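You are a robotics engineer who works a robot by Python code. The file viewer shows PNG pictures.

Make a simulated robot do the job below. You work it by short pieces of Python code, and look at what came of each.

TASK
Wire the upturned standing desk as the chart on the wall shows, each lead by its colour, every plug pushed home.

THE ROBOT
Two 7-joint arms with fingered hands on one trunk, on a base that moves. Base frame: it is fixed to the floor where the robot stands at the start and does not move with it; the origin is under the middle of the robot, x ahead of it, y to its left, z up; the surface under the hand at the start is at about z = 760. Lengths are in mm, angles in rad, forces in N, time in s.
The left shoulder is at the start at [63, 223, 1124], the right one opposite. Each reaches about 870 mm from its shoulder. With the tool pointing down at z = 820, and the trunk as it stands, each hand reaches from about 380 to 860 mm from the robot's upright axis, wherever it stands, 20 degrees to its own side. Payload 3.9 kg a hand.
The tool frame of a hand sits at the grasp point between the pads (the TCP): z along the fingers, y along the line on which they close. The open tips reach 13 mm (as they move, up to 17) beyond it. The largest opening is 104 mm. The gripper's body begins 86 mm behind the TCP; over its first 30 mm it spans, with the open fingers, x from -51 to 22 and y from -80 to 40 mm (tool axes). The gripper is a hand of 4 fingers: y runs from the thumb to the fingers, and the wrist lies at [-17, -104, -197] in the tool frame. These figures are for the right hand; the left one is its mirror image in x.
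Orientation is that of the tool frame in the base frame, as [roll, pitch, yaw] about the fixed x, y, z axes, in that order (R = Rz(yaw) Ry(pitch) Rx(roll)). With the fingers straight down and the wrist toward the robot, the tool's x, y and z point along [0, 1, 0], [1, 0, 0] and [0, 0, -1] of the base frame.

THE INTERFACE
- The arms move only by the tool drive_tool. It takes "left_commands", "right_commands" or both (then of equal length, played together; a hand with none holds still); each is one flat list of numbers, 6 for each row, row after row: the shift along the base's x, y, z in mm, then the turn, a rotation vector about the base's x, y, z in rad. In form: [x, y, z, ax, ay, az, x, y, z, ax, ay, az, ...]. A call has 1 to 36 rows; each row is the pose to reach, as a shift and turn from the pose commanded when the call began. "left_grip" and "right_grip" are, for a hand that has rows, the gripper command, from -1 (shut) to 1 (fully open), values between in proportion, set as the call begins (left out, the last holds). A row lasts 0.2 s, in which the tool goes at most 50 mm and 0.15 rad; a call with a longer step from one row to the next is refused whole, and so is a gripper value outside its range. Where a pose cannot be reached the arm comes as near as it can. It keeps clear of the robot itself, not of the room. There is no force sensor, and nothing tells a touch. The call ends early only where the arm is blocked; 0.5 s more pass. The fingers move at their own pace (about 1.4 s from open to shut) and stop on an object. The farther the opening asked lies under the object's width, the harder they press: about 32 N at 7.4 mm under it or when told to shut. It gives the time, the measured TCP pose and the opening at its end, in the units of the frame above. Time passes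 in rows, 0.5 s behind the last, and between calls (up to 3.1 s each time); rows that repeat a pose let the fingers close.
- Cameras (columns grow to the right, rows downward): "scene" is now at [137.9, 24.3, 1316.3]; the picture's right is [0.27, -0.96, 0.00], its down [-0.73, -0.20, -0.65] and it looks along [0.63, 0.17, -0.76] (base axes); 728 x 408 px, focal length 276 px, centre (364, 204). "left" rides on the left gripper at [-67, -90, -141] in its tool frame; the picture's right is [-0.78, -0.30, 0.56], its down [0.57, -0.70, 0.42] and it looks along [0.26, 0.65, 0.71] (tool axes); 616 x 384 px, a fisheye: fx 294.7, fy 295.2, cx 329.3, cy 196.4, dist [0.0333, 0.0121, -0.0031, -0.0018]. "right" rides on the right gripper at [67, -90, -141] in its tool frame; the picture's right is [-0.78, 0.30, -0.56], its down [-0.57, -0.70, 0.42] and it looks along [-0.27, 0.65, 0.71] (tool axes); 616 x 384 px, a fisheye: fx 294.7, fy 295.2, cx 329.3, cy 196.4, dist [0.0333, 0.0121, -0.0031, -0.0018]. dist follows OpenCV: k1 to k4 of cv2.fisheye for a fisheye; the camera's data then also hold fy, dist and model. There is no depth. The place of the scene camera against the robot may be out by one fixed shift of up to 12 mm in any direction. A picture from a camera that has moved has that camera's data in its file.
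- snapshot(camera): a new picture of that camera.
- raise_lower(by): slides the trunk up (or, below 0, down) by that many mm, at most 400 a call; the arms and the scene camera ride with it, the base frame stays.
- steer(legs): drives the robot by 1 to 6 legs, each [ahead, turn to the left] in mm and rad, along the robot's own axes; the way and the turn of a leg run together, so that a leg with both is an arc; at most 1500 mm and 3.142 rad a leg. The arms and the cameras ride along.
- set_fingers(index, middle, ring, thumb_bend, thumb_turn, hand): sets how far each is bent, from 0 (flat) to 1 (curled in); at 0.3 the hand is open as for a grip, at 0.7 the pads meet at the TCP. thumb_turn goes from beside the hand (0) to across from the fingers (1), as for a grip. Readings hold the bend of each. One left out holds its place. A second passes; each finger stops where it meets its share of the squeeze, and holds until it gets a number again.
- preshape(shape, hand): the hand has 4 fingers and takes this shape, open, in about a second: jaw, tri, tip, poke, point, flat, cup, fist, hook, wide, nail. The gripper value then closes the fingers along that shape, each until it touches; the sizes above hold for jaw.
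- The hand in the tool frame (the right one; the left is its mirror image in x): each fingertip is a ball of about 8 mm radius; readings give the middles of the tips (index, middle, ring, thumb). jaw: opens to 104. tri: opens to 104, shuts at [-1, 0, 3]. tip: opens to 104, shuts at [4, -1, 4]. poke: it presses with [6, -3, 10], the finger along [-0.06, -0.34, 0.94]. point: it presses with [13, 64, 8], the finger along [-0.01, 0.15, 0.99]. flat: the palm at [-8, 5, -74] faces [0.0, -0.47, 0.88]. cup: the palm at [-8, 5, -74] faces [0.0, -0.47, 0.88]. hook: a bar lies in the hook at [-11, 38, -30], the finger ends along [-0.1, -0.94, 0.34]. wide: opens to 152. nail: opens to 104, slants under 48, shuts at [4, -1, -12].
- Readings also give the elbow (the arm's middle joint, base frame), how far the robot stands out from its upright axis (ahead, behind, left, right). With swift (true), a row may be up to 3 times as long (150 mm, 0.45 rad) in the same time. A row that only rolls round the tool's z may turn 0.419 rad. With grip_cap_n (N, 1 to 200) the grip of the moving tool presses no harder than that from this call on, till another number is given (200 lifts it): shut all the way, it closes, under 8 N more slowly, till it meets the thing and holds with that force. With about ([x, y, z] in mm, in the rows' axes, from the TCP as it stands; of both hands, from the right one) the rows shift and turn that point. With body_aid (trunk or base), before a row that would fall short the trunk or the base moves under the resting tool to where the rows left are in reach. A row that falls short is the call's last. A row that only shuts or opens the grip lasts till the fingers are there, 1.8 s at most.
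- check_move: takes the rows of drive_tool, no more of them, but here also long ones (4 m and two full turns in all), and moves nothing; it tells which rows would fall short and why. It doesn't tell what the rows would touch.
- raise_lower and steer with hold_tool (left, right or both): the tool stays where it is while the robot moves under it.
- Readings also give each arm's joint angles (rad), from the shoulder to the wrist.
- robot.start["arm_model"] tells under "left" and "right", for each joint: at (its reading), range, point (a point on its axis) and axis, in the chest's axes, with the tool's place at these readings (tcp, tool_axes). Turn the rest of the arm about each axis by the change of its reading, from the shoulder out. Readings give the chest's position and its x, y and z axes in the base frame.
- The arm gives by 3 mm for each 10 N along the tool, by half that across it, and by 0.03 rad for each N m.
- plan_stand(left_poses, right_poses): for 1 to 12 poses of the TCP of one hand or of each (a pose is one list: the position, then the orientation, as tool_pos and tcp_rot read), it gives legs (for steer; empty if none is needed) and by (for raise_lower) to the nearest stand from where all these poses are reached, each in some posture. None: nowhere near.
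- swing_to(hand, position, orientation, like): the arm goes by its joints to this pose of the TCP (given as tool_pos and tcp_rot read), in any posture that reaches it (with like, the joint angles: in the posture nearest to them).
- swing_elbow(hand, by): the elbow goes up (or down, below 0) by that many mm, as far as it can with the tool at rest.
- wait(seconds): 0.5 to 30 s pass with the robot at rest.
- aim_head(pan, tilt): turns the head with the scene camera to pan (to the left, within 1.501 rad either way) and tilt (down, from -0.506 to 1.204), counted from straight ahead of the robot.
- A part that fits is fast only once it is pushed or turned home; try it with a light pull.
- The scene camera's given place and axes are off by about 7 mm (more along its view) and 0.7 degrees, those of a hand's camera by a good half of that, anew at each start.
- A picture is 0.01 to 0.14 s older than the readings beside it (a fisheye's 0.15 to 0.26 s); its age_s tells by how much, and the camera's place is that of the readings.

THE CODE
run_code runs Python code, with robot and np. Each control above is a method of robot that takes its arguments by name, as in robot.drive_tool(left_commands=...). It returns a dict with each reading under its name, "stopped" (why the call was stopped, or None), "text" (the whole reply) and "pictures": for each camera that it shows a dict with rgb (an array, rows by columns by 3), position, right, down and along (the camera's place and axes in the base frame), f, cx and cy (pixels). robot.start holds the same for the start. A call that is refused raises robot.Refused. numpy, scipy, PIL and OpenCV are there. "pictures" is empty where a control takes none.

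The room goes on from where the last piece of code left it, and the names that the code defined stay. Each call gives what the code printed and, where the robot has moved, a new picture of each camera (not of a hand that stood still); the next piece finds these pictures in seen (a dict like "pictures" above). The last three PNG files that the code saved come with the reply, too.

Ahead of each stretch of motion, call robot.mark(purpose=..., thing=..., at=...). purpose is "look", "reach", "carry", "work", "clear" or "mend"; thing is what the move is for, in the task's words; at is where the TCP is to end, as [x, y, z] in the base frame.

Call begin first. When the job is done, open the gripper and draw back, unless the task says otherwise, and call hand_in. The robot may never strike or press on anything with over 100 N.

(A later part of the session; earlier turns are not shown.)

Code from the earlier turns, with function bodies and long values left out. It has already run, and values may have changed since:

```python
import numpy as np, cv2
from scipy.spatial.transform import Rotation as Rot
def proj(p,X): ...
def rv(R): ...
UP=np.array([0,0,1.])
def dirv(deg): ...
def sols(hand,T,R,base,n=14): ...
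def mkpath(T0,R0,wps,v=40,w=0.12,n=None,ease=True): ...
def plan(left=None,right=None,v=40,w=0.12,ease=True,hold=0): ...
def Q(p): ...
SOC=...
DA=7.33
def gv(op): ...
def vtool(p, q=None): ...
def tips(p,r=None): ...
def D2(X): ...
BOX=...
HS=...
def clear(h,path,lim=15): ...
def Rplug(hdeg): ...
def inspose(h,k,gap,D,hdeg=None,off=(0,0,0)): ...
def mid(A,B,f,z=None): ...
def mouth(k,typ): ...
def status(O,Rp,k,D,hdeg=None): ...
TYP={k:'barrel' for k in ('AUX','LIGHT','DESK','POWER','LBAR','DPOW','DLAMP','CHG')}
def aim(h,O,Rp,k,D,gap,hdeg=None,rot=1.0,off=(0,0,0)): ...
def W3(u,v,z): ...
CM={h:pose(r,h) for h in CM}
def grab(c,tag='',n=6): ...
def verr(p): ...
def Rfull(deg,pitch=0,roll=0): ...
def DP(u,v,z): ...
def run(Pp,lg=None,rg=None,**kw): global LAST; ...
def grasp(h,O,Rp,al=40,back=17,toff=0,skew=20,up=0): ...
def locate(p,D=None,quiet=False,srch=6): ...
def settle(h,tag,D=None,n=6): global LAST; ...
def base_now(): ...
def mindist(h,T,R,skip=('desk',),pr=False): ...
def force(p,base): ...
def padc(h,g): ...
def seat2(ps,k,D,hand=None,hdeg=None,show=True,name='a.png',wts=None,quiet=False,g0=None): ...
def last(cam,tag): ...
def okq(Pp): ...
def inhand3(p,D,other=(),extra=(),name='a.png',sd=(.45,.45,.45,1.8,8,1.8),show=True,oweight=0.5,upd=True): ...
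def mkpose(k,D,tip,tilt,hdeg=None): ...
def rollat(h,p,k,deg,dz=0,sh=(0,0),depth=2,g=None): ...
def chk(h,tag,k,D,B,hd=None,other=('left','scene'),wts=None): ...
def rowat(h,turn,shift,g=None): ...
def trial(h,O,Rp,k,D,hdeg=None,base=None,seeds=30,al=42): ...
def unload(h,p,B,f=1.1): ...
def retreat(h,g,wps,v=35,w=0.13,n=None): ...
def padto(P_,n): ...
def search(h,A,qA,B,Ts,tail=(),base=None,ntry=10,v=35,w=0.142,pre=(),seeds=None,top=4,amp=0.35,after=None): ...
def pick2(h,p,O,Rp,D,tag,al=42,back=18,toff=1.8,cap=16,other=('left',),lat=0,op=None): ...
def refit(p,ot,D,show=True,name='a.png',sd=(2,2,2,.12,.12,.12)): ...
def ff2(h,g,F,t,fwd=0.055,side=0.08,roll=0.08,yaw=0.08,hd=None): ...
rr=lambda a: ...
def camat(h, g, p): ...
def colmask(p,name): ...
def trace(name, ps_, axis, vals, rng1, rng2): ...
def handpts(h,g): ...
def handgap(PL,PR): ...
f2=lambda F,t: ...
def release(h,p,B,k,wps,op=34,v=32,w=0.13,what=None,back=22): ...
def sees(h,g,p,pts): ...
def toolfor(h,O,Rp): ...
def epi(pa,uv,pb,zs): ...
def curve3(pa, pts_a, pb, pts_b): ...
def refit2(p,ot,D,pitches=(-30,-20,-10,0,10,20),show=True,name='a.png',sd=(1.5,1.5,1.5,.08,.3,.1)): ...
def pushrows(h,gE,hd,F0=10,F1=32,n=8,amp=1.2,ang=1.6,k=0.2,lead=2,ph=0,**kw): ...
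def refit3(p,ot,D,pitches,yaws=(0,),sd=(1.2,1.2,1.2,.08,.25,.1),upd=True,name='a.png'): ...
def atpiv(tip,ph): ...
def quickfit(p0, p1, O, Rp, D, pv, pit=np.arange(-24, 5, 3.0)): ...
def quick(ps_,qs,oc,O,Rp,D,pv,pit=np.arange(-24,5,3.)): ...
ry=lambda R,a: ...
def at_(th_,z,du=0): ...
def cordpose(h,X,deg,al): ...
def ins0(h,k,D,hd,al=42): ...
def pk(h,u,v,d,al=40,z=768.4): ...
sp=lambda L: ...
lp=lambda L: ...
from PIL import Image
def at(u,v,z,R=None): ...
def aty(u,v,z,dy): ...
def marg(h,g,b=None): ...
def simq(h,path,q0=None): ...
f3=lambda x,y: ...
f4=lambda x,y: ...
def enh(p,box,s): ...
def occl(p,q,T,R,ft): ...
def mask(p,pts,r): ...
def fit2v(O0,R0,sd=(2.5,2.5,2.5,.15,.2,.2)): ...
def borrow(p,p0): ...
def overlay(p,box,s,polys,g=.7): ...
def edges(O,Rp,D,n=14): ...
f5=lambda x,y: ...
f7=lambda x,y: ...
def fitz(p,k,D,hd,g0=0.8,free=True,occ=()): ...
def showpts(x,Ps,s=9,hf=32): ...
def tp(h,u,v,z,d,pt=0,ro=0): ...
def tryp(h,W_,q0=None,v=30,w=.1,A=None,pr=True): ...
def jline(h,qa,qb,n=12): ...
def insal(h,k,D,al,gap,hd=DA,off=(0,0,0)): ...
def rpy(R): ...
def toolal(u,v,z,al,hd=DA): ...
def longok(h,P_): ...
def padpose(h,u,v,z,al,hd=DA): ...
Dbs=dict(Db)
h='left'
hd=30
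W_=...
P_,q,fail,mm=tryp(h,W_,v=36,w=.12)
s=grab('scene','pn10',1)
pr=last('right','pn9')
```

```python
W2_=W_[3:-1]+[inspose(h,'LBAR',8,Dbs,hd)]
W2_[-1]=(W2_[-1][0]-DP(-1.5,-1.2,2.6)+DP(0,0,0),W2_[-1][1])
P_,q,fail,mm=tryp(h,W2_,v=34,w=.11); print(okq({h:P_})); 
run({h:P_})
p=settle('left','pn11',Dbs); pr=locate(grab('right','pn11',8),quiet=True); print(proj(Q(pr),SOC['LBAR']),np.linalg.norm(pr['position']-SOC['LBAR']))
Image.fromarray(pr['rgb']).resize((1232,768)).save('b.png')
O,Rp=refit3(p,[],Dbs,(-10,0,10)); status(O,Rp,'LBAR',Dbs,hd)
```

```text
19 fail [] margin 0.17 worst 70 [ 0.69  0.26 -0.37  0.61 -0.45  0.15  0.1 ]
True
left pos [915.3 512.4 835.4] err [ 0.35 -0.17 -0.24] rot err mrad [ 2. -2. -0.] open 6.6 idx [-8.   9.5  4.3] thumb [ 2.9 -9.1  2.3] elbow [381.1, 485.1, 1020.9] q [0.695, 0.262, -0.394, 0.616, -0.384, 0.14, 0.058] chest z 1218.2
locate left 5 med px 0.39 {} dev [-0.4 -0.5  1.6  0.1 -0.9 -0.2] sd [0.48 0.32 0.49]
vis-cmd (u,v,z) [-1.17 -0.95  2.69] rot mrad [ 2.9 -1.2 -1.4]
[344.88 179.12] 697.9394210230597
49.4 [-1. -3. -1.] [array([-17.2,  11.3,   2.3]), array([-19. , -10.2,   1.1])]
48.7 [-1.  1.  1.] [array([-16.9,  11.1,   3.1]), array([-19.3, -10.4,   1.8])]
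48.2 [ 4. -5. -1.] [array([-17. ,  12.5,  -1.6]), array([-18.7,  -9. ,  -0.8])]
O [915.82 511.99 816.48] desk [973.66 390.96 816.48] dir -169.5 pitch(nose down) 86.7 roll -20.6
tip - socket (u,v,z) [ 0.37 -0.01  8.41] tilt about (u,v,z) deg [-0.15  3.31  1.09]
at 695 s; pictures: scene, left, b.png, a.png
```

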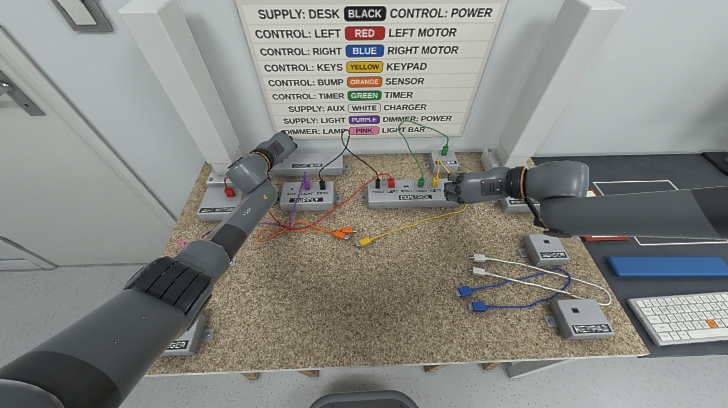

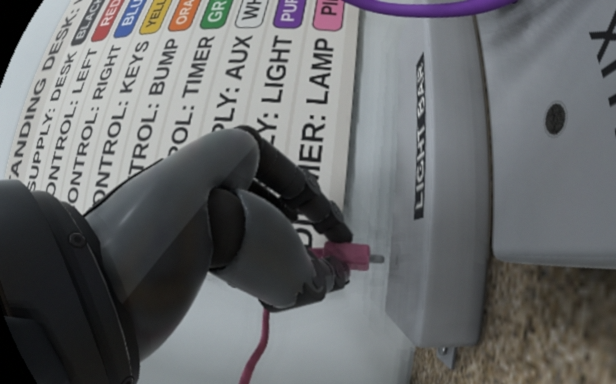

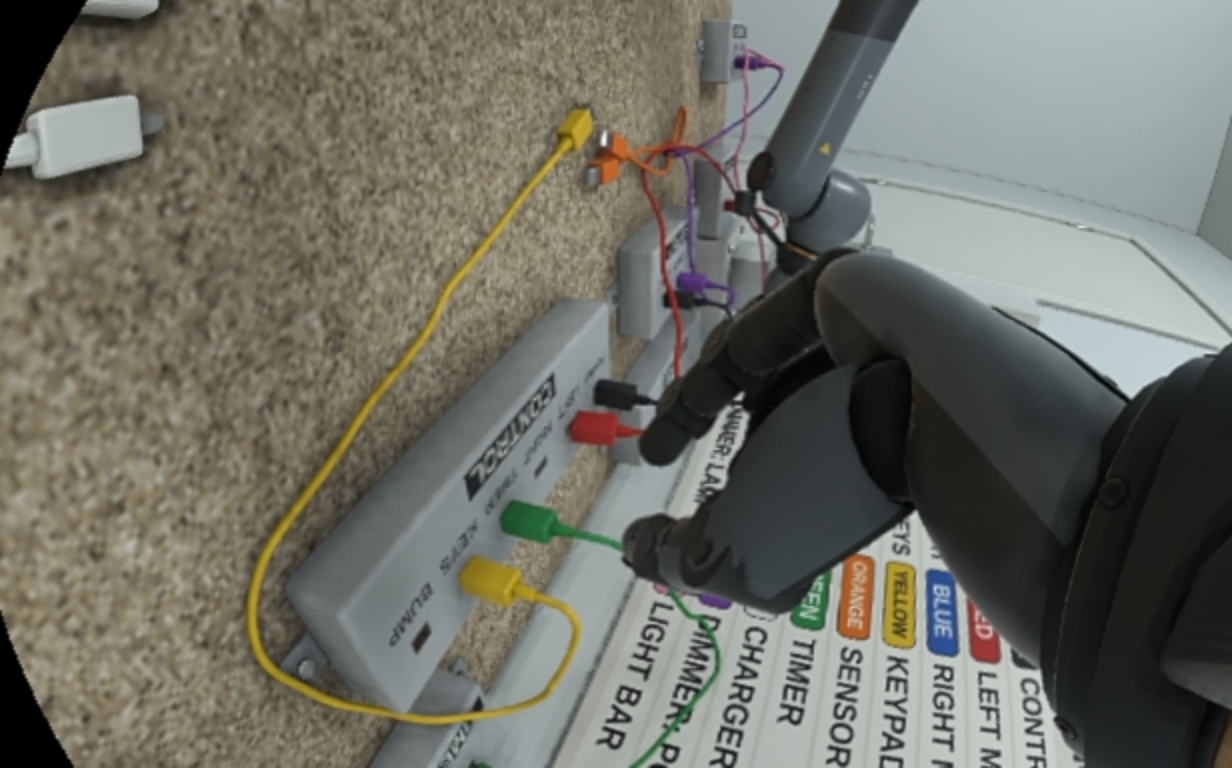

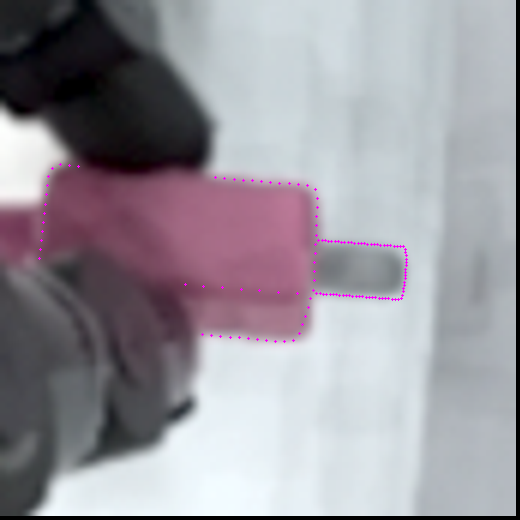

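```python
print('left cam',D2(p['position']),BOX['SUPPLY'])
for hd_ in (12,16,20,25,30):
    B_=inspose(h,'LBAR',-9.7,Dbs,hd_); clear(h,[B_],30)
X=SOC['LBAR']+UP*3; Xs,rs=handpts('left',CM['left'])
def los(c):
    d=(c-X)/np.linalg.norm(c-X); e=Xs-X; t=e@d; return (np.linalg.norm(e-np.outer(np.clip(t,0,1e9),d),axis=1)-rs).min()
vd=(X-p['position']); vd[2]=0; vd/=np.linalg.norm(vd)
for u,v,z,d,al in [(790,210,890,90,55),(770,215,895,80,55),(770,215,880,90,62),(775,230,880,100,62),(775,230,885,110,62),(770,180,880,100,65)]:
    Wg=grasp('right',DP(u,v,z),Rfull(d),al,0,0,14); c=camat('right',Wg,pr); dd=(X-c['position']); L=np.linalg.norm(dd)
    P_,q,fail,mm=tryp('right',[Wg],pr=False)
    print((u,v,z,d,al),'cam',D2(c['position']).round(0),'dist %.0f'%L,'px',proj(c,X).round(0),'los %.0f'%los(c['position']),'sens px/mm %.2f'%np.linalg.norm(proj(c,X+vd)-proj(c,X)),'max u %.0f'%max(D2(x)[0]+r for x,r in zip(*handpts('right',Wg))),fail,round(mm,2))
```

```text
left cam [793.81 384.26 839.6 ] (783, 863, 236, 386, 762, 798.4)
clear left [(-15.9, ('wrist', 'plug LMOT'), 0), (5.5, ('thIP', 'LBAR'), 0), (5.8, ('wrist', 'colL'), 0), (17.4, ('wrist', 'LMOT'), 0), (18.0, ('thMCP', 'LBAR'), 0), (20.9, ('idxDIP', 'LBAR'), 0), (22.2, ('cam', 'LMOT'), 0), (25.6, ('wrist', 'baseL'), 0)]
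clear left [(-9.0, ('wrist', 'plug LMOT'), 0), (5.5, ('thIP', 'LBAR'), 0), (16.2, ('wrist', 'colL'), 0), (18.2, ('wrist', 'LMOT'), 0), (18.5, ('thMCP', 'LBAR'), 0), (20.9, ('idxDIP', 'LBAR'), 0), (27.4, ('cam', 'desk'), 0)]
clear left [(-0.1, ('wrist', 'plug LMOT'), 0), (5.5, ('thIP', 'LBAR'), 0), (18.7, ('cam', 'SUPPLY'), 0), (19.0, ('thMCP', 'LBAR'), 0), (20.6, ('wrist', 'LMOT'), 0), (20.9, ('idxDIP', 'LBAR'), 0), (26.9, ('wrist', 'colL'), 0), (27.4, ('cam', 'desk'), 0)]
clear left [(4.1, ('cam', 'SUPPLY'), 0), (5.5, ('thIP', 'LBAR'), 0), (12.8, ('wrist', 'plug LMOT'), 0), (19.7, ('thMCP', 'LBAR'), 0), (20.9, ('idxDIP', 'LBAR'), 0), (26.1, ('wrist', 'LMOT'), 0), (27.4, ('cam', 'desk'), 0)]
clear left [(-5.9, ('cam', 'SUPPLY'), 0), (5.5, ('thIP', 'LBAR'), 0), (20.3, ('thMCP', 'LBAR'), 0), (20.9, ('idxDIP', 'LBAR'), 0), (26.9, ('wrist', 'plug LMOT'), 0), (27.4, ('cam', 'desk'), 0), (29.8, ('wrist', 'SUPPLY'), 0)]
(790, 210, 890, 90, 55) cam [ 699.  152. 1045.] dist 437 px [227. 186.] los 14 sens px/mm 0.53 max u 832 [21, 22, 23, 24, 25, 26, 27, 28] 0.1
(770, 215, 895, 80, 55) cam [ 671.  173. 1050.] dist 448 px [213. 200.] los 14 sens px/mm 0.49 max u 805 [17, 18, 19, 20, 21, 22, 23, 24, 25, 26, 27, 28, 29] 0.1
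(770, 215, 880, 90, 62) cam [ 677.  138. 1025.] dist 449 px [243. 179.] los 15 sens px/mm 0.49 max u 812 [23, 24, 25, 26, 27, 28] 0.1
(775, 230, 880, 100, 62) cam [ 697.  138. 1025.] dist 436 px [272. 157.] los 15 sens px/mm 0.52 max u 823 [] 0.1
(775, 230, 885, 110, 62) cam [ 714.  126. 1030.] dist 435 px [298. 141.] los 14 sens px/mm 0.54 max u 834 [] 0.53
(770, 180, 880, 100, 65) cam [ 692.   81. 1021.] dist 472 px [254. 166.] los 16 sens px/mm 0.50 max u 818 [] 0.34
at 695 s; pictures: none, as the robot has not moved
```

```python
O,Rp=inhand3(p,Dbs,sd=(.45,.45,.45,1.8,3,1.8),show=False); status(O,Rp,'LBAR',Dbs,hd)
hd=25
gL=aim(h,O,Rp,'LBAR',Dbs,4.5,hd)
Wg=grasp('right',DP(762,218,885),Rfull(110),62,0,0,14)
Pp=plan(left=[gL],right=[mid(CM['right'],Wg,.5,915),Wg],v=32,w=.11); print(len(Pp['left']),okq(Pp),handgap(Pp['left'],Pp['right'])); clear('right',Pp['right'],40)
print([round(max(D2(x)[0]+r for x,r in zip(*handpts('right',g_)))) for g_ in Pp['right']])
```

```text
starts [(48.6, -0.6), (48.6, -0.1), (48.6, -0.0)] pivot shift [-0.43  0.13 -0.04] turn [-0.33 -0.65  0.37]
tip - socket (u,v,z) [ 0.23 -0.06  8.52] tilt about (u,v,z) deg [-0.42  0.39  0.25]
25 True 140
clear right []
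[758, 758, 759, 760, 764, 770, 775, 780, 785, 789, 793, 797, 799, 802, 806, 809, 811, 813, 814, 814, 815, 817, 819, 820, 821]
at 695 s; pictures: scene
```

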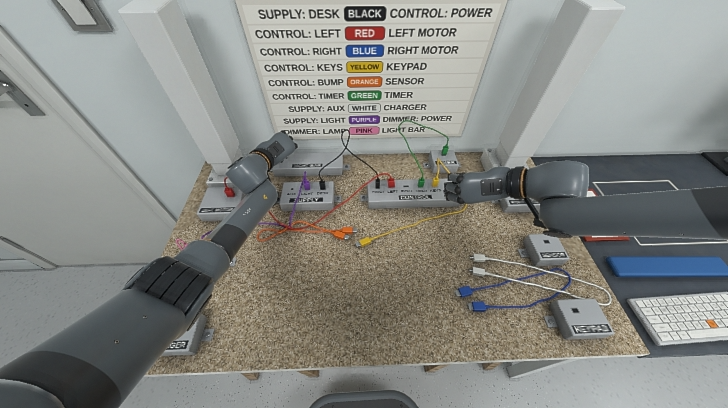

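```python
pa=last('left','pn9')
curve3(pa,[(332,27),(310,18),(280,24),(245,55),(210,95),(180,138)],pr,[(320,216),(332,212),(339,195),(340,165),(337,135),(328,105),(322,88)]);
```

```text
(332, 27) [832.8  69.9 846.1] t 0.1 0.0
(310, 18) [836.1  86.1 855.3] t 1.0 0.7
(280, 24) [856.8 111.2 847.9] t 1.0 0.2
(245, 55) [804.1 138.1 848.8] t 2.8 0.0
(210, 95) [779.9 165.7 836.9] t 3.7 0.6
(180, 138) [759.9 192.2 821.7] t 4.4 0.7
at 695 s; pictures: none, as the robot has not moved
```

```python
robot.mark(purpose='look',thing='LIGHT BAR socket from the side, while the pink plug comes down',at=[float(x) for x in Wg[0]])
run(Pp)
p=settle('left','pn12',Dbs); pr=locate(grab('right','pn12',8))
O,Rp=inhand3(p,Dbs,other=[pr],extra=mouth('LBAR',TYP['LBAR']),sd=(.6,.6,.6,1.8,4,1.8)); status(O,Rp,'LBAR',Dbs,hd)
```

```text
left pos [916.  512.1 831.6] err [ 1.41 -0.29 -0.02] rot err mrad [-1.  2.  2.] open 6.6 idx [-8.   9.5  4.3] thumb [ 2.9 -9.1  2.3] elbow [391.3, 489.6, 1036.3] q [0.738, 0.286, -0.447, 0.504, -0.421, 0.288, 0.126] chest z 1221.0
right pos [727.7 309.8 883.6] err [-1.92  1.15  0.45] rot err mrad [-1.  3.  5.] open 21.6 idx [ 7.9 17.3  3.8] thumb [  0.4 -17.9   1.8] elbow [528.8, -102.6, 1215.2] q [1.381, 0.794, -1.834, 1.611, 2.26, 0.126, 0.744] chest z 1221.0
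locate left 4 med px 0.28 {'AUX': [-0.0, -0.0]} dev [-0.6 -1.  -0.6 -0.5 -0.7 -0.6] sd [0.14 0.23 0.14]
vis-cmd (u,v,z) [-0.45 -0.48  2.16] rot mrad [-2.1  2.3  0.5]
locate right 116 med px 0.08 2 dev [ 0.6  0.7 -0.3 -0.9  1.8  1.5] sd [0.18 0.13 0.14]
starts [(66.1, -0.5), (66.1, -0.3), (66.1, -0.1)] pivot shift [-0.45  0.27  0.04] turn [-0.17 -0.47 -0.1 ]
tip - socket (u,v,z) [0.68 0.33 4.  ] tilt about (u,v,z) deg [ 0.22  0.19 -0.05]
at 701 s; pictures: scene, right, left, a.png
```

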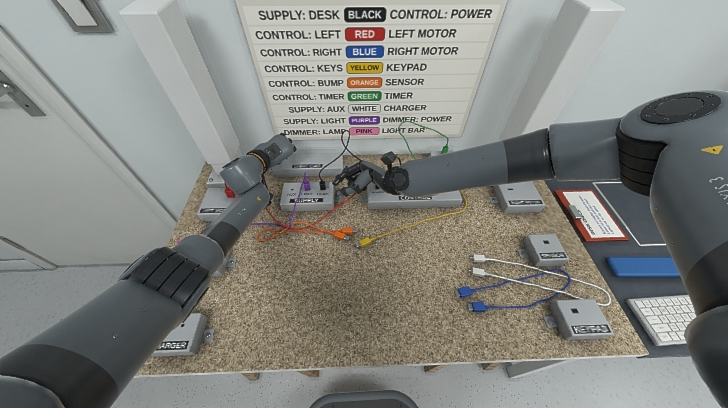

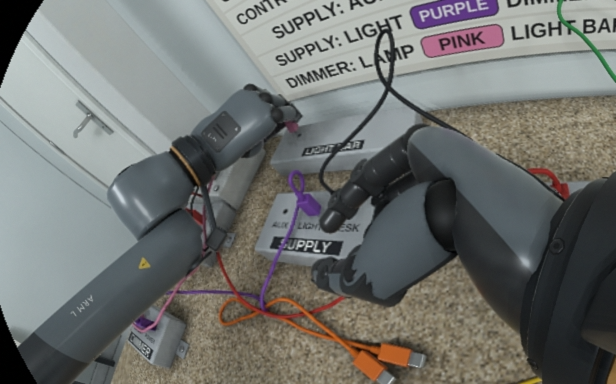

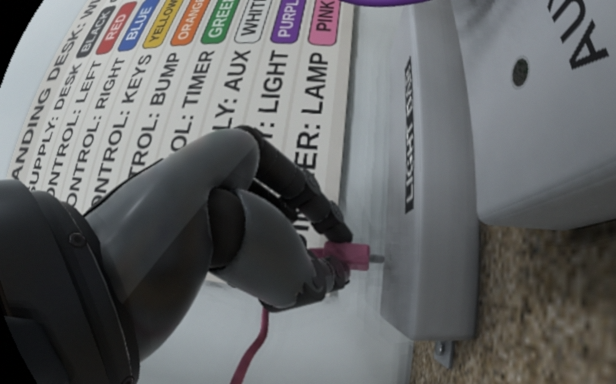

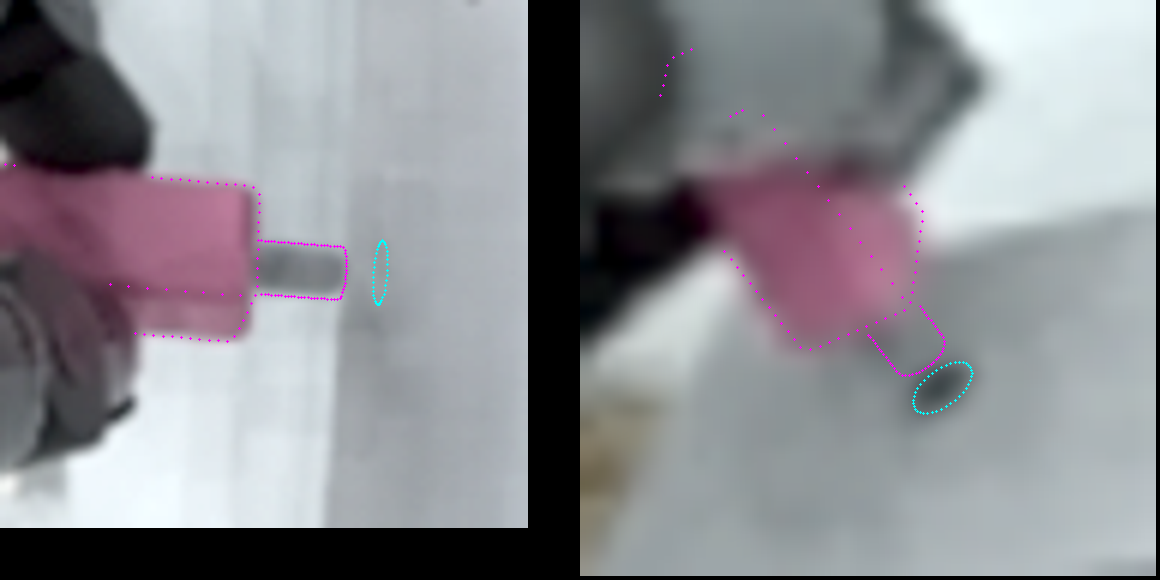

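```python
robot.mark(purpose='work',thing='pink plug into LIGHT BAR',at=[float(x) for x in inspose(h,'LBAR',-9.7,Dbs,hd)[0]])
B=verr(p); print(B)
g1=aim(h,O,Rp,'LBAR',Dbs,1.2,hd,off=dirv(DA)*0.2); g2=(g1[0]-UP*7.2,g1[1])
run({h:[g1,g1]+mkpath(*g1,[g2],2.4,.1,ease=False)})
p=settle('left','pn13',Dbs); pr=locate(grab('right','pn13',8),quiet=True)
O,Rp=inhand3(p,Dbs,other=[pr],extra=mouth('LBAR',TYP['LBAR']),sd=(.8,.8,.8,3,6,3)); status(O,Rp,'LBAR',Dbs,hd)
```

```text
vis-cmd (u,v,z) [-0.45 -0.48  2.16] rot mrad [-2.1  2.3  0.5]
[-0.39 -0.53  2.16]
left pos [915.9 510.3 824.4] err [ 1.85 -1.81  2.78] rot err mrad [ 2. -3. -3.] open 6.6 idx [-8.   9.5  4.3] thumb [ 4.8 -9.5  2.8] elbow [397.3, 479.6, 1039.4] q [0.763, 0.253, -0.412, 0.428, -0.389, 0.33, 0.051] chest z 1221.0
locate left 4 med px 0.22 {} dev [-0.3 -0.9  1.6  0.  -1.  -0.5] sd [0.58 0.28 0.45]
vis-cmd (u,v,z) [-0.09 -0.9   6.11] rot mrad [ 1.4 -3.7 -4.1]
starts [(65.3, -1.0), (65.1, 1.2), (65.2, 2.2)] pivot shift [-1.05  0.19 -0.11] turn [ 2.14 -0.96 -0.79]
tip - socket (u,v,z) [ 0.56  0.03 -1.44] tilt about (u,v,z) deg [ 0.73  0.33 -2.56]
at 703 s; pictures: scene, left, a.png
```

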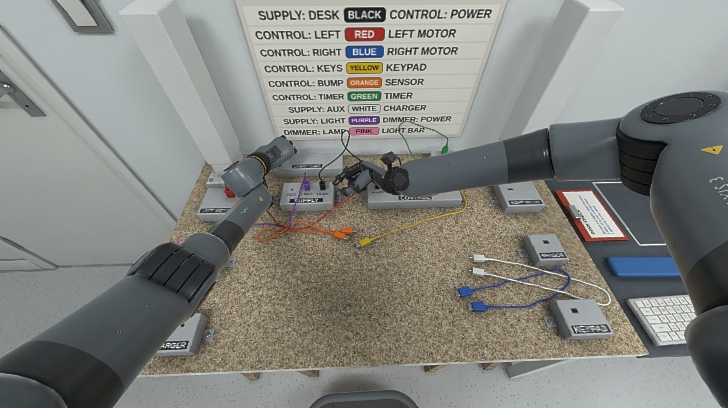

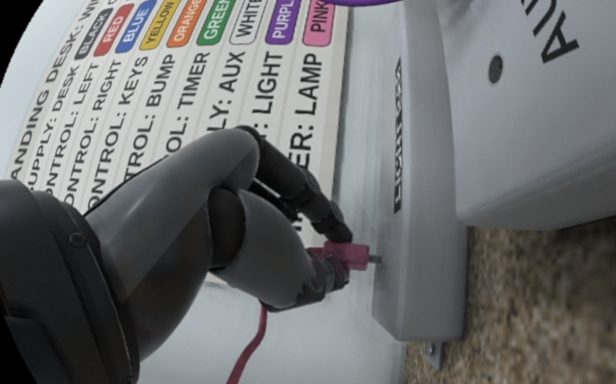

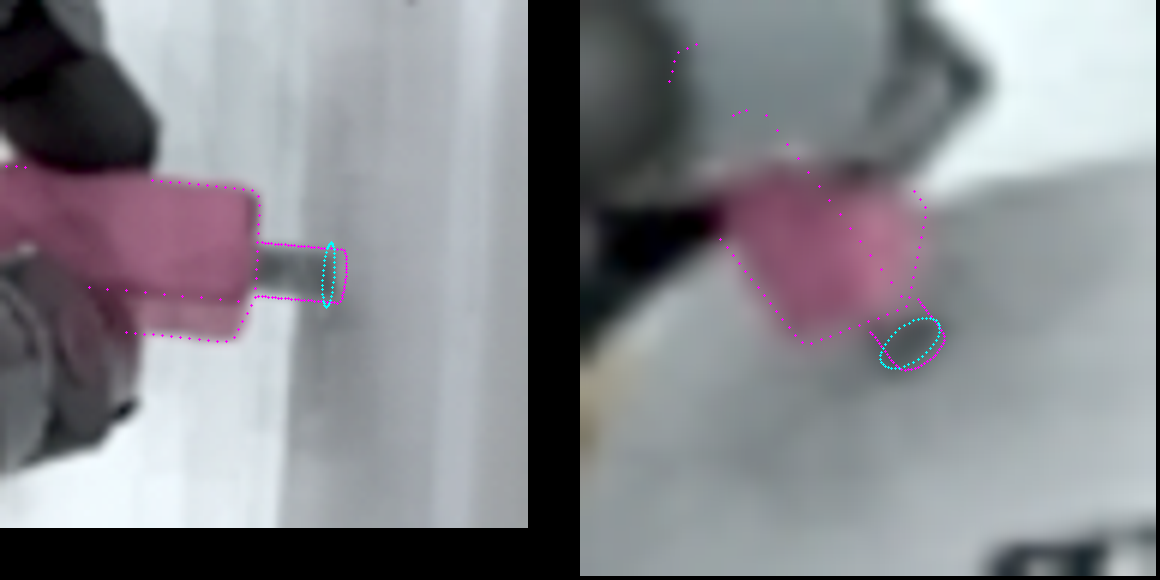

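```python
BL=(-0.6,-0.6,2.3); force(p,BL)
g0=unload(h,p,BL,1.0); gE=(g0[0]-UP*2.5-dirv(hd)*1.2,g0[1])
run({h:pushrows(h,gE,hd,F0=8,F1=20,n=8,amp=1.0,ang=1.4)},lg=-1,grip_cap_n=24)
p=settle('left','pn14',Dbs); pr=locate(grab('right','pn14',8),quiet=True); force(p,BL)
O,Rp=inhand3(p,Dbs,other=[pr],extra=mouth('LBAR',TYP['LBAR']),sd=(1.2,.8,.8,3,6,3)); status(O,Rp,'LBAR',Dbs,hd)
```

```text
give [ 0.51 -0.3   3.81] force on hand (u,v,z) [ 8. -1. 22.]
left pos [914.9 510.  823.4] err [ 1.15 -3.4   4.49] rot err mrad [ 4. -2. -2.] open 7.0 idx [-8.   9.5  4.3] thumb [ 4.6 -8.4  0.9] elbow [399.2, 474.3, 1035.2] q [0.75, 0.232, -0.365, 0.438, -0.363, 0.316, 0.0] chest z 1220.9
locate left 3 med px 0.25 {} dev [-0.4 -0.9 -0.  -0.1 -0.2 -0.4] sd [0.65 0.33 0.45]
vis-cmd (u,v,z) [-0.42 -2.58  5.67] rot mrad [ 5.8 -2.9 -1.8]
give [ 0.18 -1.98  3.37] force on hand (u,v,z) [  7. -12.  18.]
starts [(63.1, 4.8), (63.1, 4.9), (63.1, 5.3)] pivot shift [-2.22  0.43 -0.09] turn [ 3.41  4.93 -1.73]
tip - socket (u,v,z) [ 3.01  0.14 -3.19] tilt about (u,v,z) deg [ 2.21 -5.43 -2.03]
at 705 s; pictures: scene, a.png
```

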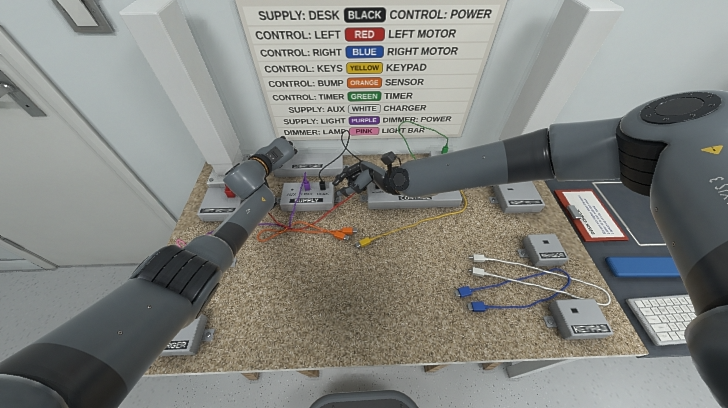

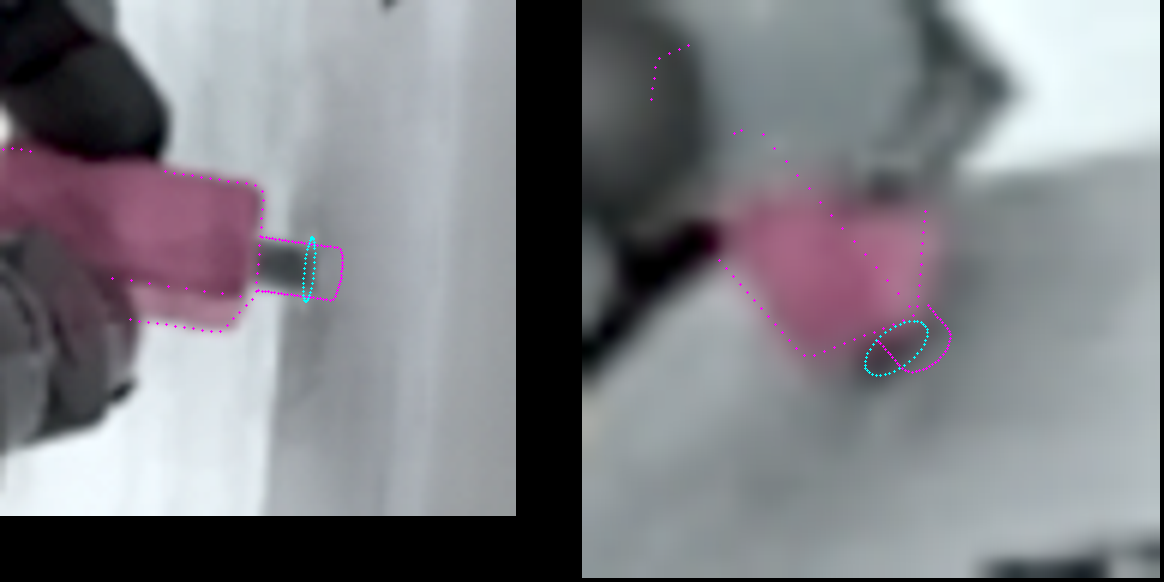

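```python
O,Rp,gap,lean=seat2([p,pr],'LBAR',Dbs,h,hd); print([((t-O)@Rp).round(1) for t in tips(p,p['r'])[::3]],[(D2(q)-D2(SOC['LBAR'])).round(1) for q in tips(p,p['r'])[::3]])
clear(h,[vtool(p)],30)
```

```text
LBAR pn14 GAP 5.93 offset [0.03 0.06] lean [ 2.76  3.16 -4.48] score 47
[array([-16.5,  11.3,   0.5]), array([-19.1, -10.6,   2. ])] [array([  3.4, -12.3,  21.7]), array([-2.9,  8.6, 25.7])]
clear left [(6.5, ('cam', 'SUPPLY'), 0), (10.8, ('thIP', 'LBAR'), 0), (24.0, ('wrist', 'plug LMOT'), 0), (25.3, ('thMCP', 'LBAR'), 0), (25.9, ('idxDIP', 'LBAR'), 0)]
at 705 s; pictures: a.png
```

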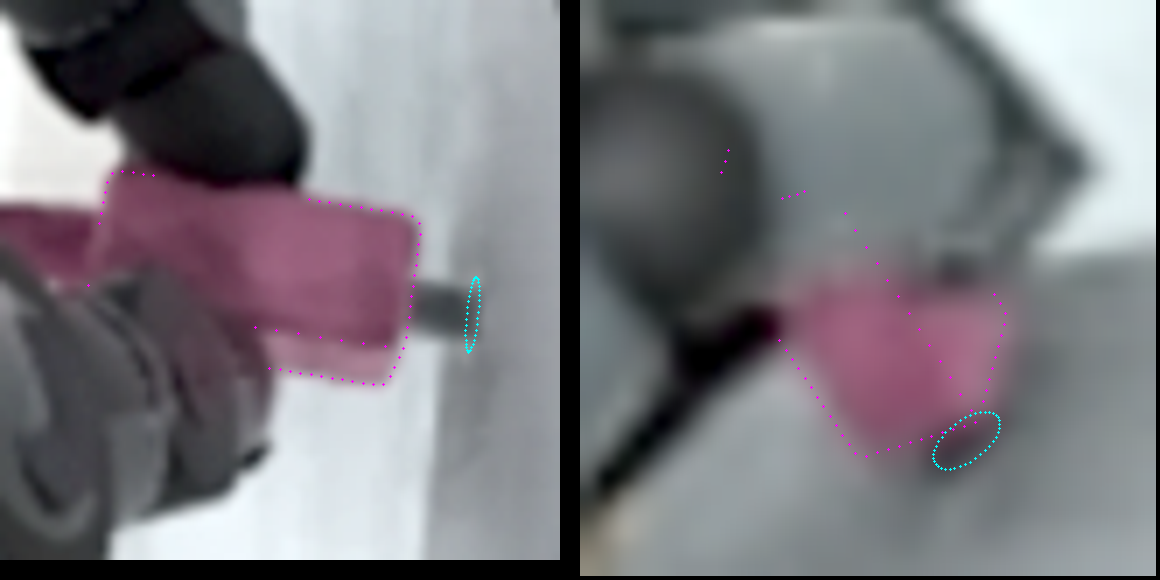

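```python
hd=23
gE0=gE
g=rowat(h,(0,0,-2),(0,0,0),gE)
gE=(g[0]-UP*4.2+dirv(DA+90)*1.2,g[1])
print(D2(gE[0]-gE0[0]),np.degrees(rv(gE[1]@gE0[1].T)))
clear(h,[(gE[0]+W3(*BL),gE[1])],30)
```

```text
[ 0.01  1.22 -4.2 ] [ 0.  0. -2.]
clear left [(7.9, ('thIP', 'LBAR'), 0), (13.2, ('cam', 'SUPPLY'), 0), (15.5, ('wrist', 'plug LMOT'), 0), (21.7, ('idxDIP', 'LBAR'), 0), (22.7, ('thMCP', 'LBAR'), 0)]
at 705 s; pictures: none, as the robot has not moved
```

```python
run({h:pushrows(h,gE,hd,F0=16,F1=28,n=8,amp=1.0,ang=1.4)},lg=-1,grip_cap_n=26)
p,O,Rp,gap,lean=chk(h,'pn15','LBAR',Dbs,BL,hd,other=('right',)); print([((t-O)@Rp).round(1) for t in tips(p,p['r'])[::3]])
```

```text
left pos [914.7 511.6 821.4] err [ 0.9  -3.81  8.29] rot err mrad [ -3.  -8. -10.] open 6.6 idx [-8.   9.5  4.3] thumb [ 5.  -7.6  0.9] elbow [405.5, 476.5, 1042.9] q [0.798, 0.239, -0.449, 0.344, -0.246, 0.398, -0.024] chest z 1221.5
locate left 3 med px 0.26 {} dev [ 0.5 -1.1  0.8 -0.2 -0.7 -0.4] sd [0.65 0.31 0.44]
vis-cmd (u,v,z) [-0.64 -4.   10.36] rot mrad [-6.5 -7.3 -8.7]
give [-0.04 -3.4   8.06] force on hand (u,v,z) [ 14. -20.  44.]
pads [array([  3.2, -11.9,  20.9]), array([-2. ,  8.8, 24.9])]
LBAR pn15 GAP 5.53 offset [0.   0.04] lean [ 2.58  3.98 -4.73] score 47
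[array([-16.1,  11. ,   0.5]), array([-18.7, -10.6,   1.8])]
at 708 s; pictures: scene, a.png
```

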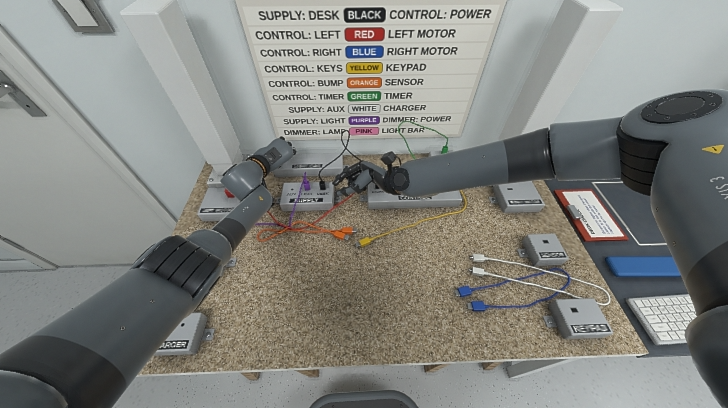

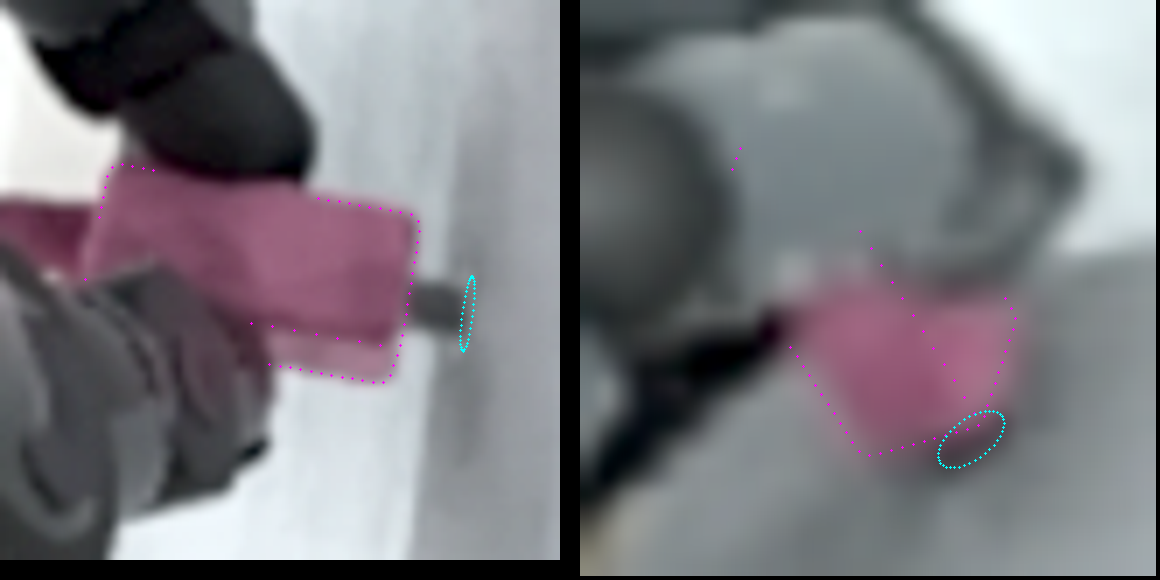

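```python
robot.mark(purpose='mend',thing='grip the wedged pink plug anew in LIGHT BAR',at=[float(x) for x in CM[h][0]+UP*8])
g=unload(h,p,BL,0.95); hd=24
goal=grasp(h,SOC['LBAR']+UP*5.5,Rplug(hd),43,18.5,1.0,14); gN=(goal[0]-W3(*BL),goal[1])
print(D2(gN[0]-g[0]),np.degrees(D2(rv(gN[1]@g[1].T)))); clear(h,[goal],30)
run(plan(left=[g],v=6,ease=False)); run({h:[g,g]+mkpath(*g,[gN],5,.045)},lg=gv(22))
p=settle(h,'pn16',Dbs); pr=locate(grab('right','pn16',8),quiet=True); O,Rp,gap,lean=seat2([p,pr],'LBAR',Dbs,h,hd); print([((t-O)@Rp).round(1) for t in tips(p,p['r'])[::3]],[(D2(q)-D2(SOC['LBAR'])).round(1) for q in tips(p,p['r'])[::3]])
```

```text
[ 0.4  -0.03  4.71] [ 9.3   9.11 -6.25]
clear left [(16.6, ('wrist', 'colL'), 0), (21.2, ('thIP', 'LBAR'), 0), (24.8, ('idxDIP', 'LBAR'), 0)]
left pos [914.3 512.6 822.6] err [0.13 0.4  1.84] rot err mrad [ 1.  1. -4.] open 6.3 idx [-8.   9.5  4.3] thumb [ 3.9 -8.4  1.8] elbow [397.4, 482.5, 1038.8] q [0.766, 0.258, -0.456, 0.419, -0.276, 0.353, 0.012] chest z 1220.7
left pos [914.2 512.6 827.3] err [-0.37  0.38  1.83] rot err mrad [ 3. -3. -1.] open 23.2 idx [-8.7 18.8  4.6] thumb [  1.5 -21.6   2.4] elbow [410.5, 510.8, 1065.7] q [0.874, 0.394, -0.866, 0.389, -0.456, 0.346, 0.478] chest z 1220.8
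locate left 12 med px 0.39 {'AUX': [-0.0, -0.0]} dev [-0.4 -0.3 -1.3 -0.6 -1.   0.7] sd [0.13 0.24 0.14]
vis-cmd (u,v,z) [-1.11  0.42  2.  ] rot mrad [ 0.8 -3.3 -0.7]
LBAR pn16 GAP 5.45 offset [ 0.02 -0.01] lean [ 1.04  2.95 -3.26] score 45
[array([-18.6,  18.5,   0.9]), array([-17.9, -23.1,   3.9])] [array([  4.7, -18.7,  23.5]), array([-7.8, 21.1, 24.3])]
at 712 s; pictures: scene, left, a.png
```

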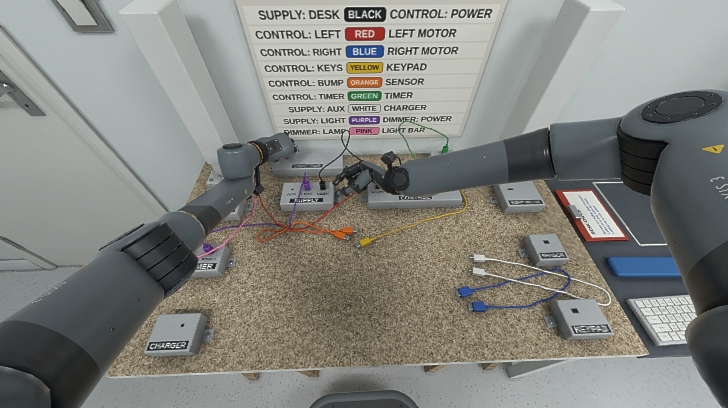

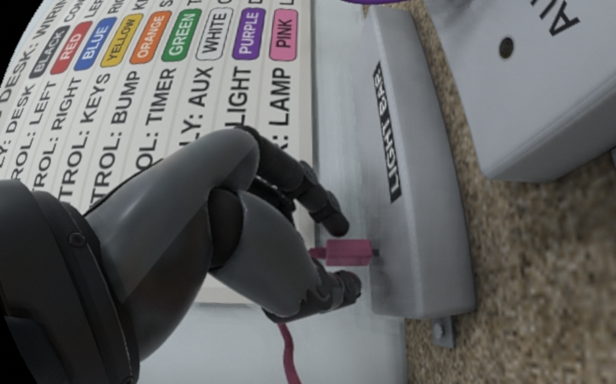

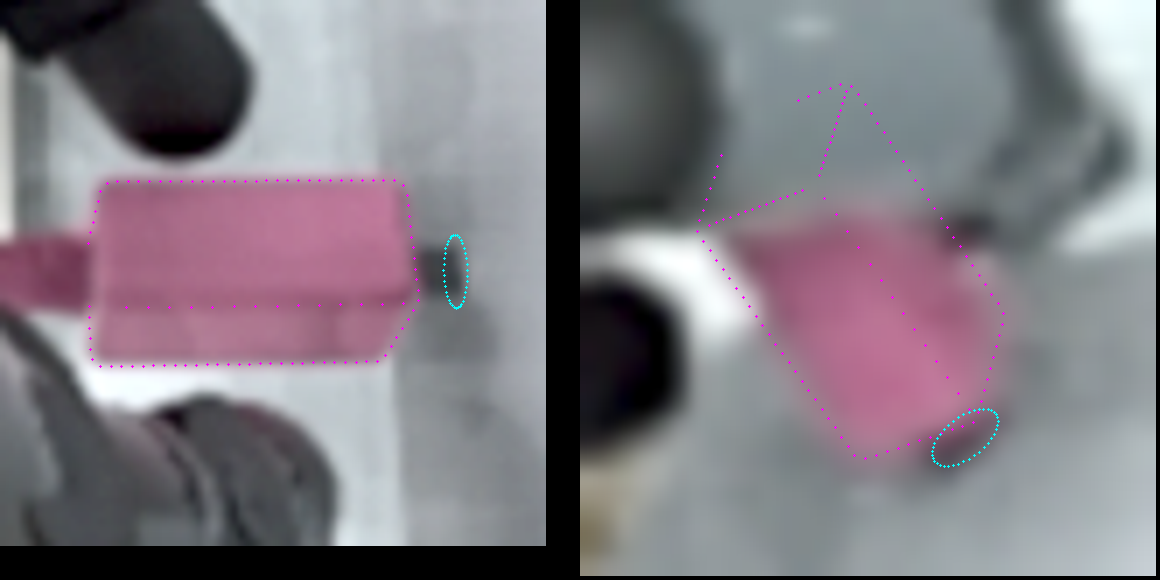

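```python
robot.mark(purpose='work',thing='press the pink plug home in LIGHT BAR',at=[float(x) for x in CM[h][0]-UP*5.5])
T,R=CM[h]; Cp=padc(h,(T,R)); dR=Rot.from_rotvec(np.radians(-3.5)*dirv(hd)).as_matrix(); gC=(Cp+dR@(T-Cp)-dirv(hd+90)*1.2+UP*0.5,dR@R)
run({h:[gC]},lg=-1,grip_cap_n=12)
gE=(gC[0]-UP*3.5-dirv(hd)*1.2,gC[1])
run({h:pushrows(h,gE,hd,F0=6,F1=24,n=8,amp=1.2,ang=1.6,lead=3)},lg=-1,grip_cap_n=24)
BL=(-1.1,0.0,2.0)
p,O,Rp,gap,lean=chk(h,'pn17','LBAR',Dbs,BL,hd,other=('right',)); print([((t-O)@Rp).round(1) for t in tips(p,p['r'])[::3]])
```

```text
left pos [914.3 512.2 826.1] err [-0.62  0.76  0.12] rot err mrad [ 0.  4. -5.] open 9.1 idx [-8. 13.  5.] thumb [ -0.3 -14.    3.5] elbow [414.5, 500.8, 1065.5] q [0.873, 0.372, -0.813, 0.351, -0.407, 0.396, 0.422] chest z 1220.8
left pos [914.9 512.  823.5] err [ 0.73 -1.42  5.82] rot err mrad [-1. -3. -0.] open 6.3 idx [-8.  11.1  4.2] thumb [ 2.  -9.9  2. ] elbow [414.8, 489.9, 1058.8] q [0.869, 0.33, -0.754, 0.314, -0.356, 0.389, 0.342] chest z 1220.5
locate left 9 med px 0.27 {'AUX': [-0.0, -0.0]} dev [-0.1 -1.1 -0.3  0.7 -1.7 -0.7] sd [0.12 0.22 0.12]
vis-cmd (u,v,z) [-1.01 -2.91  8.22] rot mrad [-0.  -6.6 -2.2]
give [ 0.09 -2.91  6.22] force on hand (u,v,z) [ 12. -17.  31.]
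pads [array([  2.1, -14.1,  22.5]), array([-3.3,  8.5, 24.7])]
LBAR pn17 GAP 5.99 offset [-0.   -0.03] lean [ 3.67  1.5  -7.94] score 44
[array([-17.4,  12.6,   0.4]), array([-18. , -10.7,   2.3])]
at 716 s; pictures: scene, left, a.png
```

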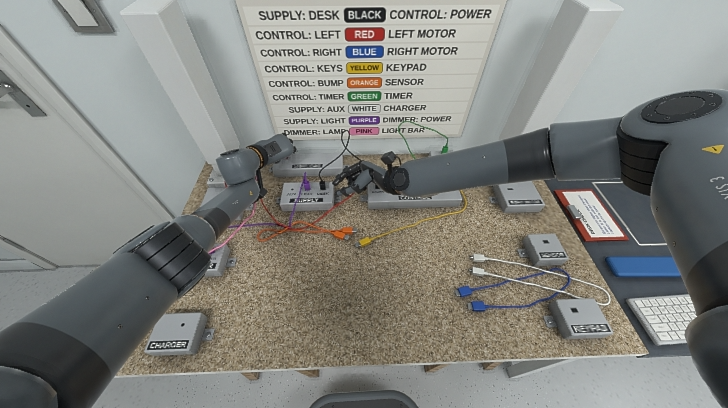

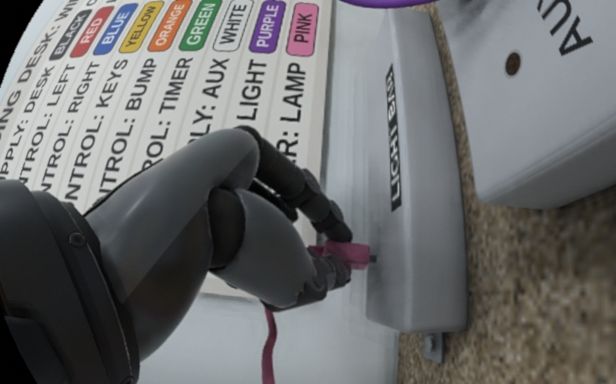

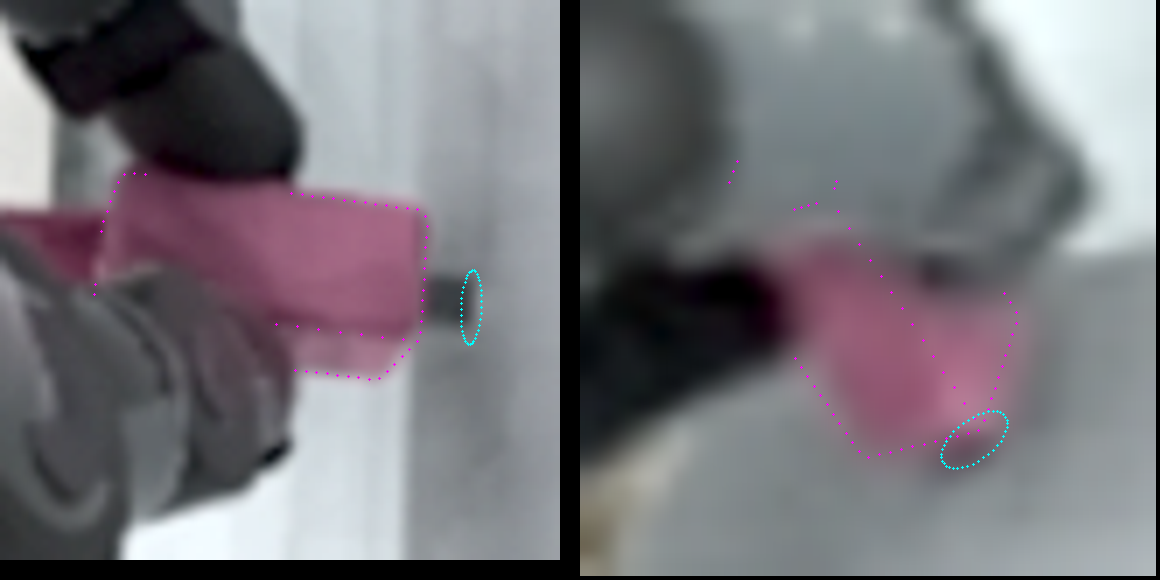

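```python
g=CM[h]; l=D2(dirv(hd+90)); a=D2(dirv(hd)); rows=[]
for sl,sa,ro in [(1,0,-.8),(2,-.7,-1.6),(2.6,.7,-2),(3.4,0,-2.6),(2.6,-1.2,-2),(2.0,0,-1.6),(2.6,0,-2),(2.6,-.3,-2)]:
    rows.append(rowat(h,a*ro,l*sl+a*sa,g))
run({h:rows})
p,O,Rp,gap,lean=chk(h,'pn18','LBAR',Dbs,BL,hd,other=('right',)); print([((t-O)@Rp).round(1) for t in tips(p,p['r'])[::3]])
```

```text
left pos [913.6 514.  824.5] err [ 0.84 -1.85  6.83] rot err mrad [ 2. -4. -4.] open 6.2 idx [-8.  11.1  4.2] thumb [ -0.1 -10.    0.9] elbow [415.7, 488.6, 1059.4] q [0.873, 0.321, -0.726, 0.283, -0.326, 0.431, 0.311] chest z 1220.5
locate left 10 med px 0.31 {'AUX': [0.0, -0.0]} dev [ 0.7 -0.4 -1.1 -0.5 -1.8  0.1] sd [0.12 0.21 0.12]
vis-cmd (u,v,z) [ 0.17 -1.94  7.78] rot mrad [ 0.4 -6.5 -2.8]
give [ 1.27 -1.94  5.78] force on hand (u,v,z) [ 16. -12.  31.]
pads [array([  2.2, -10.7,  22.5]), array([-5.1, 10.8, 23.2])]
LBAR pn18 GAP 4.74 offset [0.02 0.02] lean [-2.34  0.27  1.54] score 45
[array([-17.3,  11.8,   1.7]), array([-18.8, -10.9,   2. ])]
at 718 s; pictures: scene, left, a.png
```

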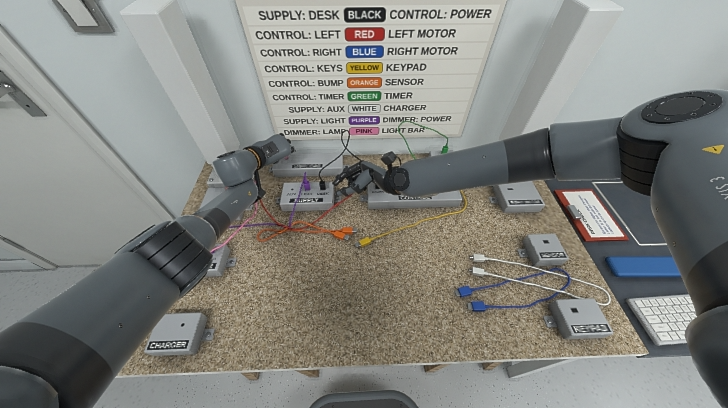

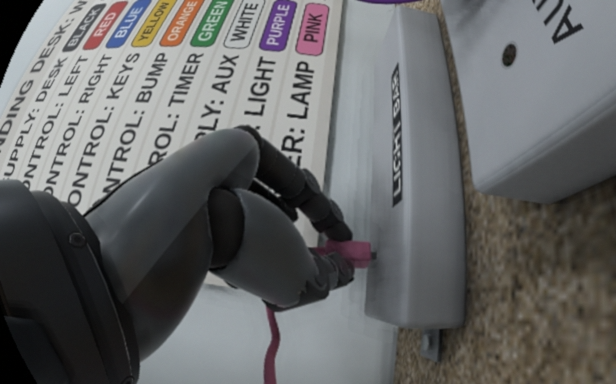

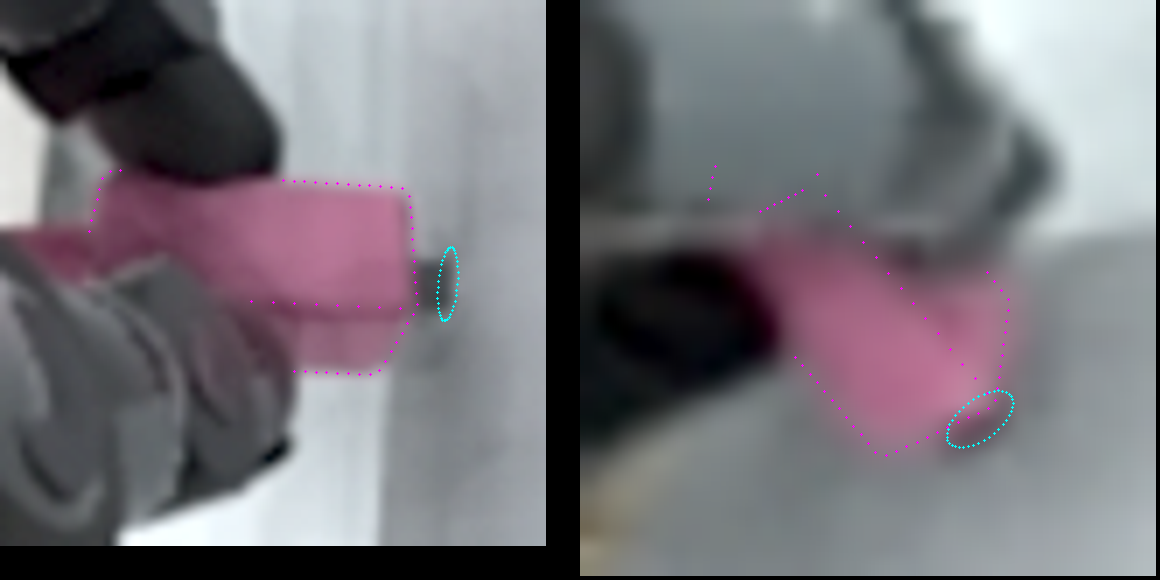

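```python
g=rowat(h,a*0.7,l*-0.7,CM[h]); rows=[]
for i in range(10):
    an=np.pi/2*i; dz=min(3.2,0.6*(i+1)); rows.append(rowat(h,a*np.cos(an)*-0.8,l*(0.9*np.cos(an)+0.1*dz)+a*0.9*np.sin(an)-UP*dz,g))
rows+= [rowat(h,(0,0,0),l*0.3-UP*3.2,g)]*2
run({h:rows},lg=-1,grip_cap_n=28)
p,O,Rp,gap,lean=chk(h,'pn19','LBAR',Dbs,BL,hd,other=('right',)); print([((t-O)@Rp).round(1) for t in tips(p,p['r'])[::3]])
```

```text
left pos [913.7 514.3 819.6] err [ 0.75 -1.12  5.12] rot err mrad [-5. -6. -5.] open 6.1 idx [-8.  11.1  4.2] thumb [ -0.1 -10.    0.9] elbow [419.5, 479.6, 1064.1] q [0.895, 0.3, -0.75, 0.227, -0.286, 0.45, 0.284] chest z 1219.5
locate left 10 med px 0.4 {'AUX': [-0.0, -0.0]} dev [-0.2 -0.6 -0.2  0.2 -3.1 -0.8] sd [0.12 0.21 0.12]
vis-cmd (u,v,z) [-0.17 -1.94  7.13] rot mrad [-3.8 -5.  -4.6]
give [ 0.93 -1.94  5.13] force on hand (u,v,z) [ 14. -12.  28.]
pads [array([  2. , -11.2,  18.5]), array([-5.4, 10.4, 19.4])]
LBAR pn19 GAP 0.98 offset [-0.    0.04] lean [-1.39 -1.2   2.48] score 44
[array([-17.2,  11.9,   1.5]), array([-18.8, -10.8,   1.4])]
at 720 s; pictures: scene, left, a.png
```

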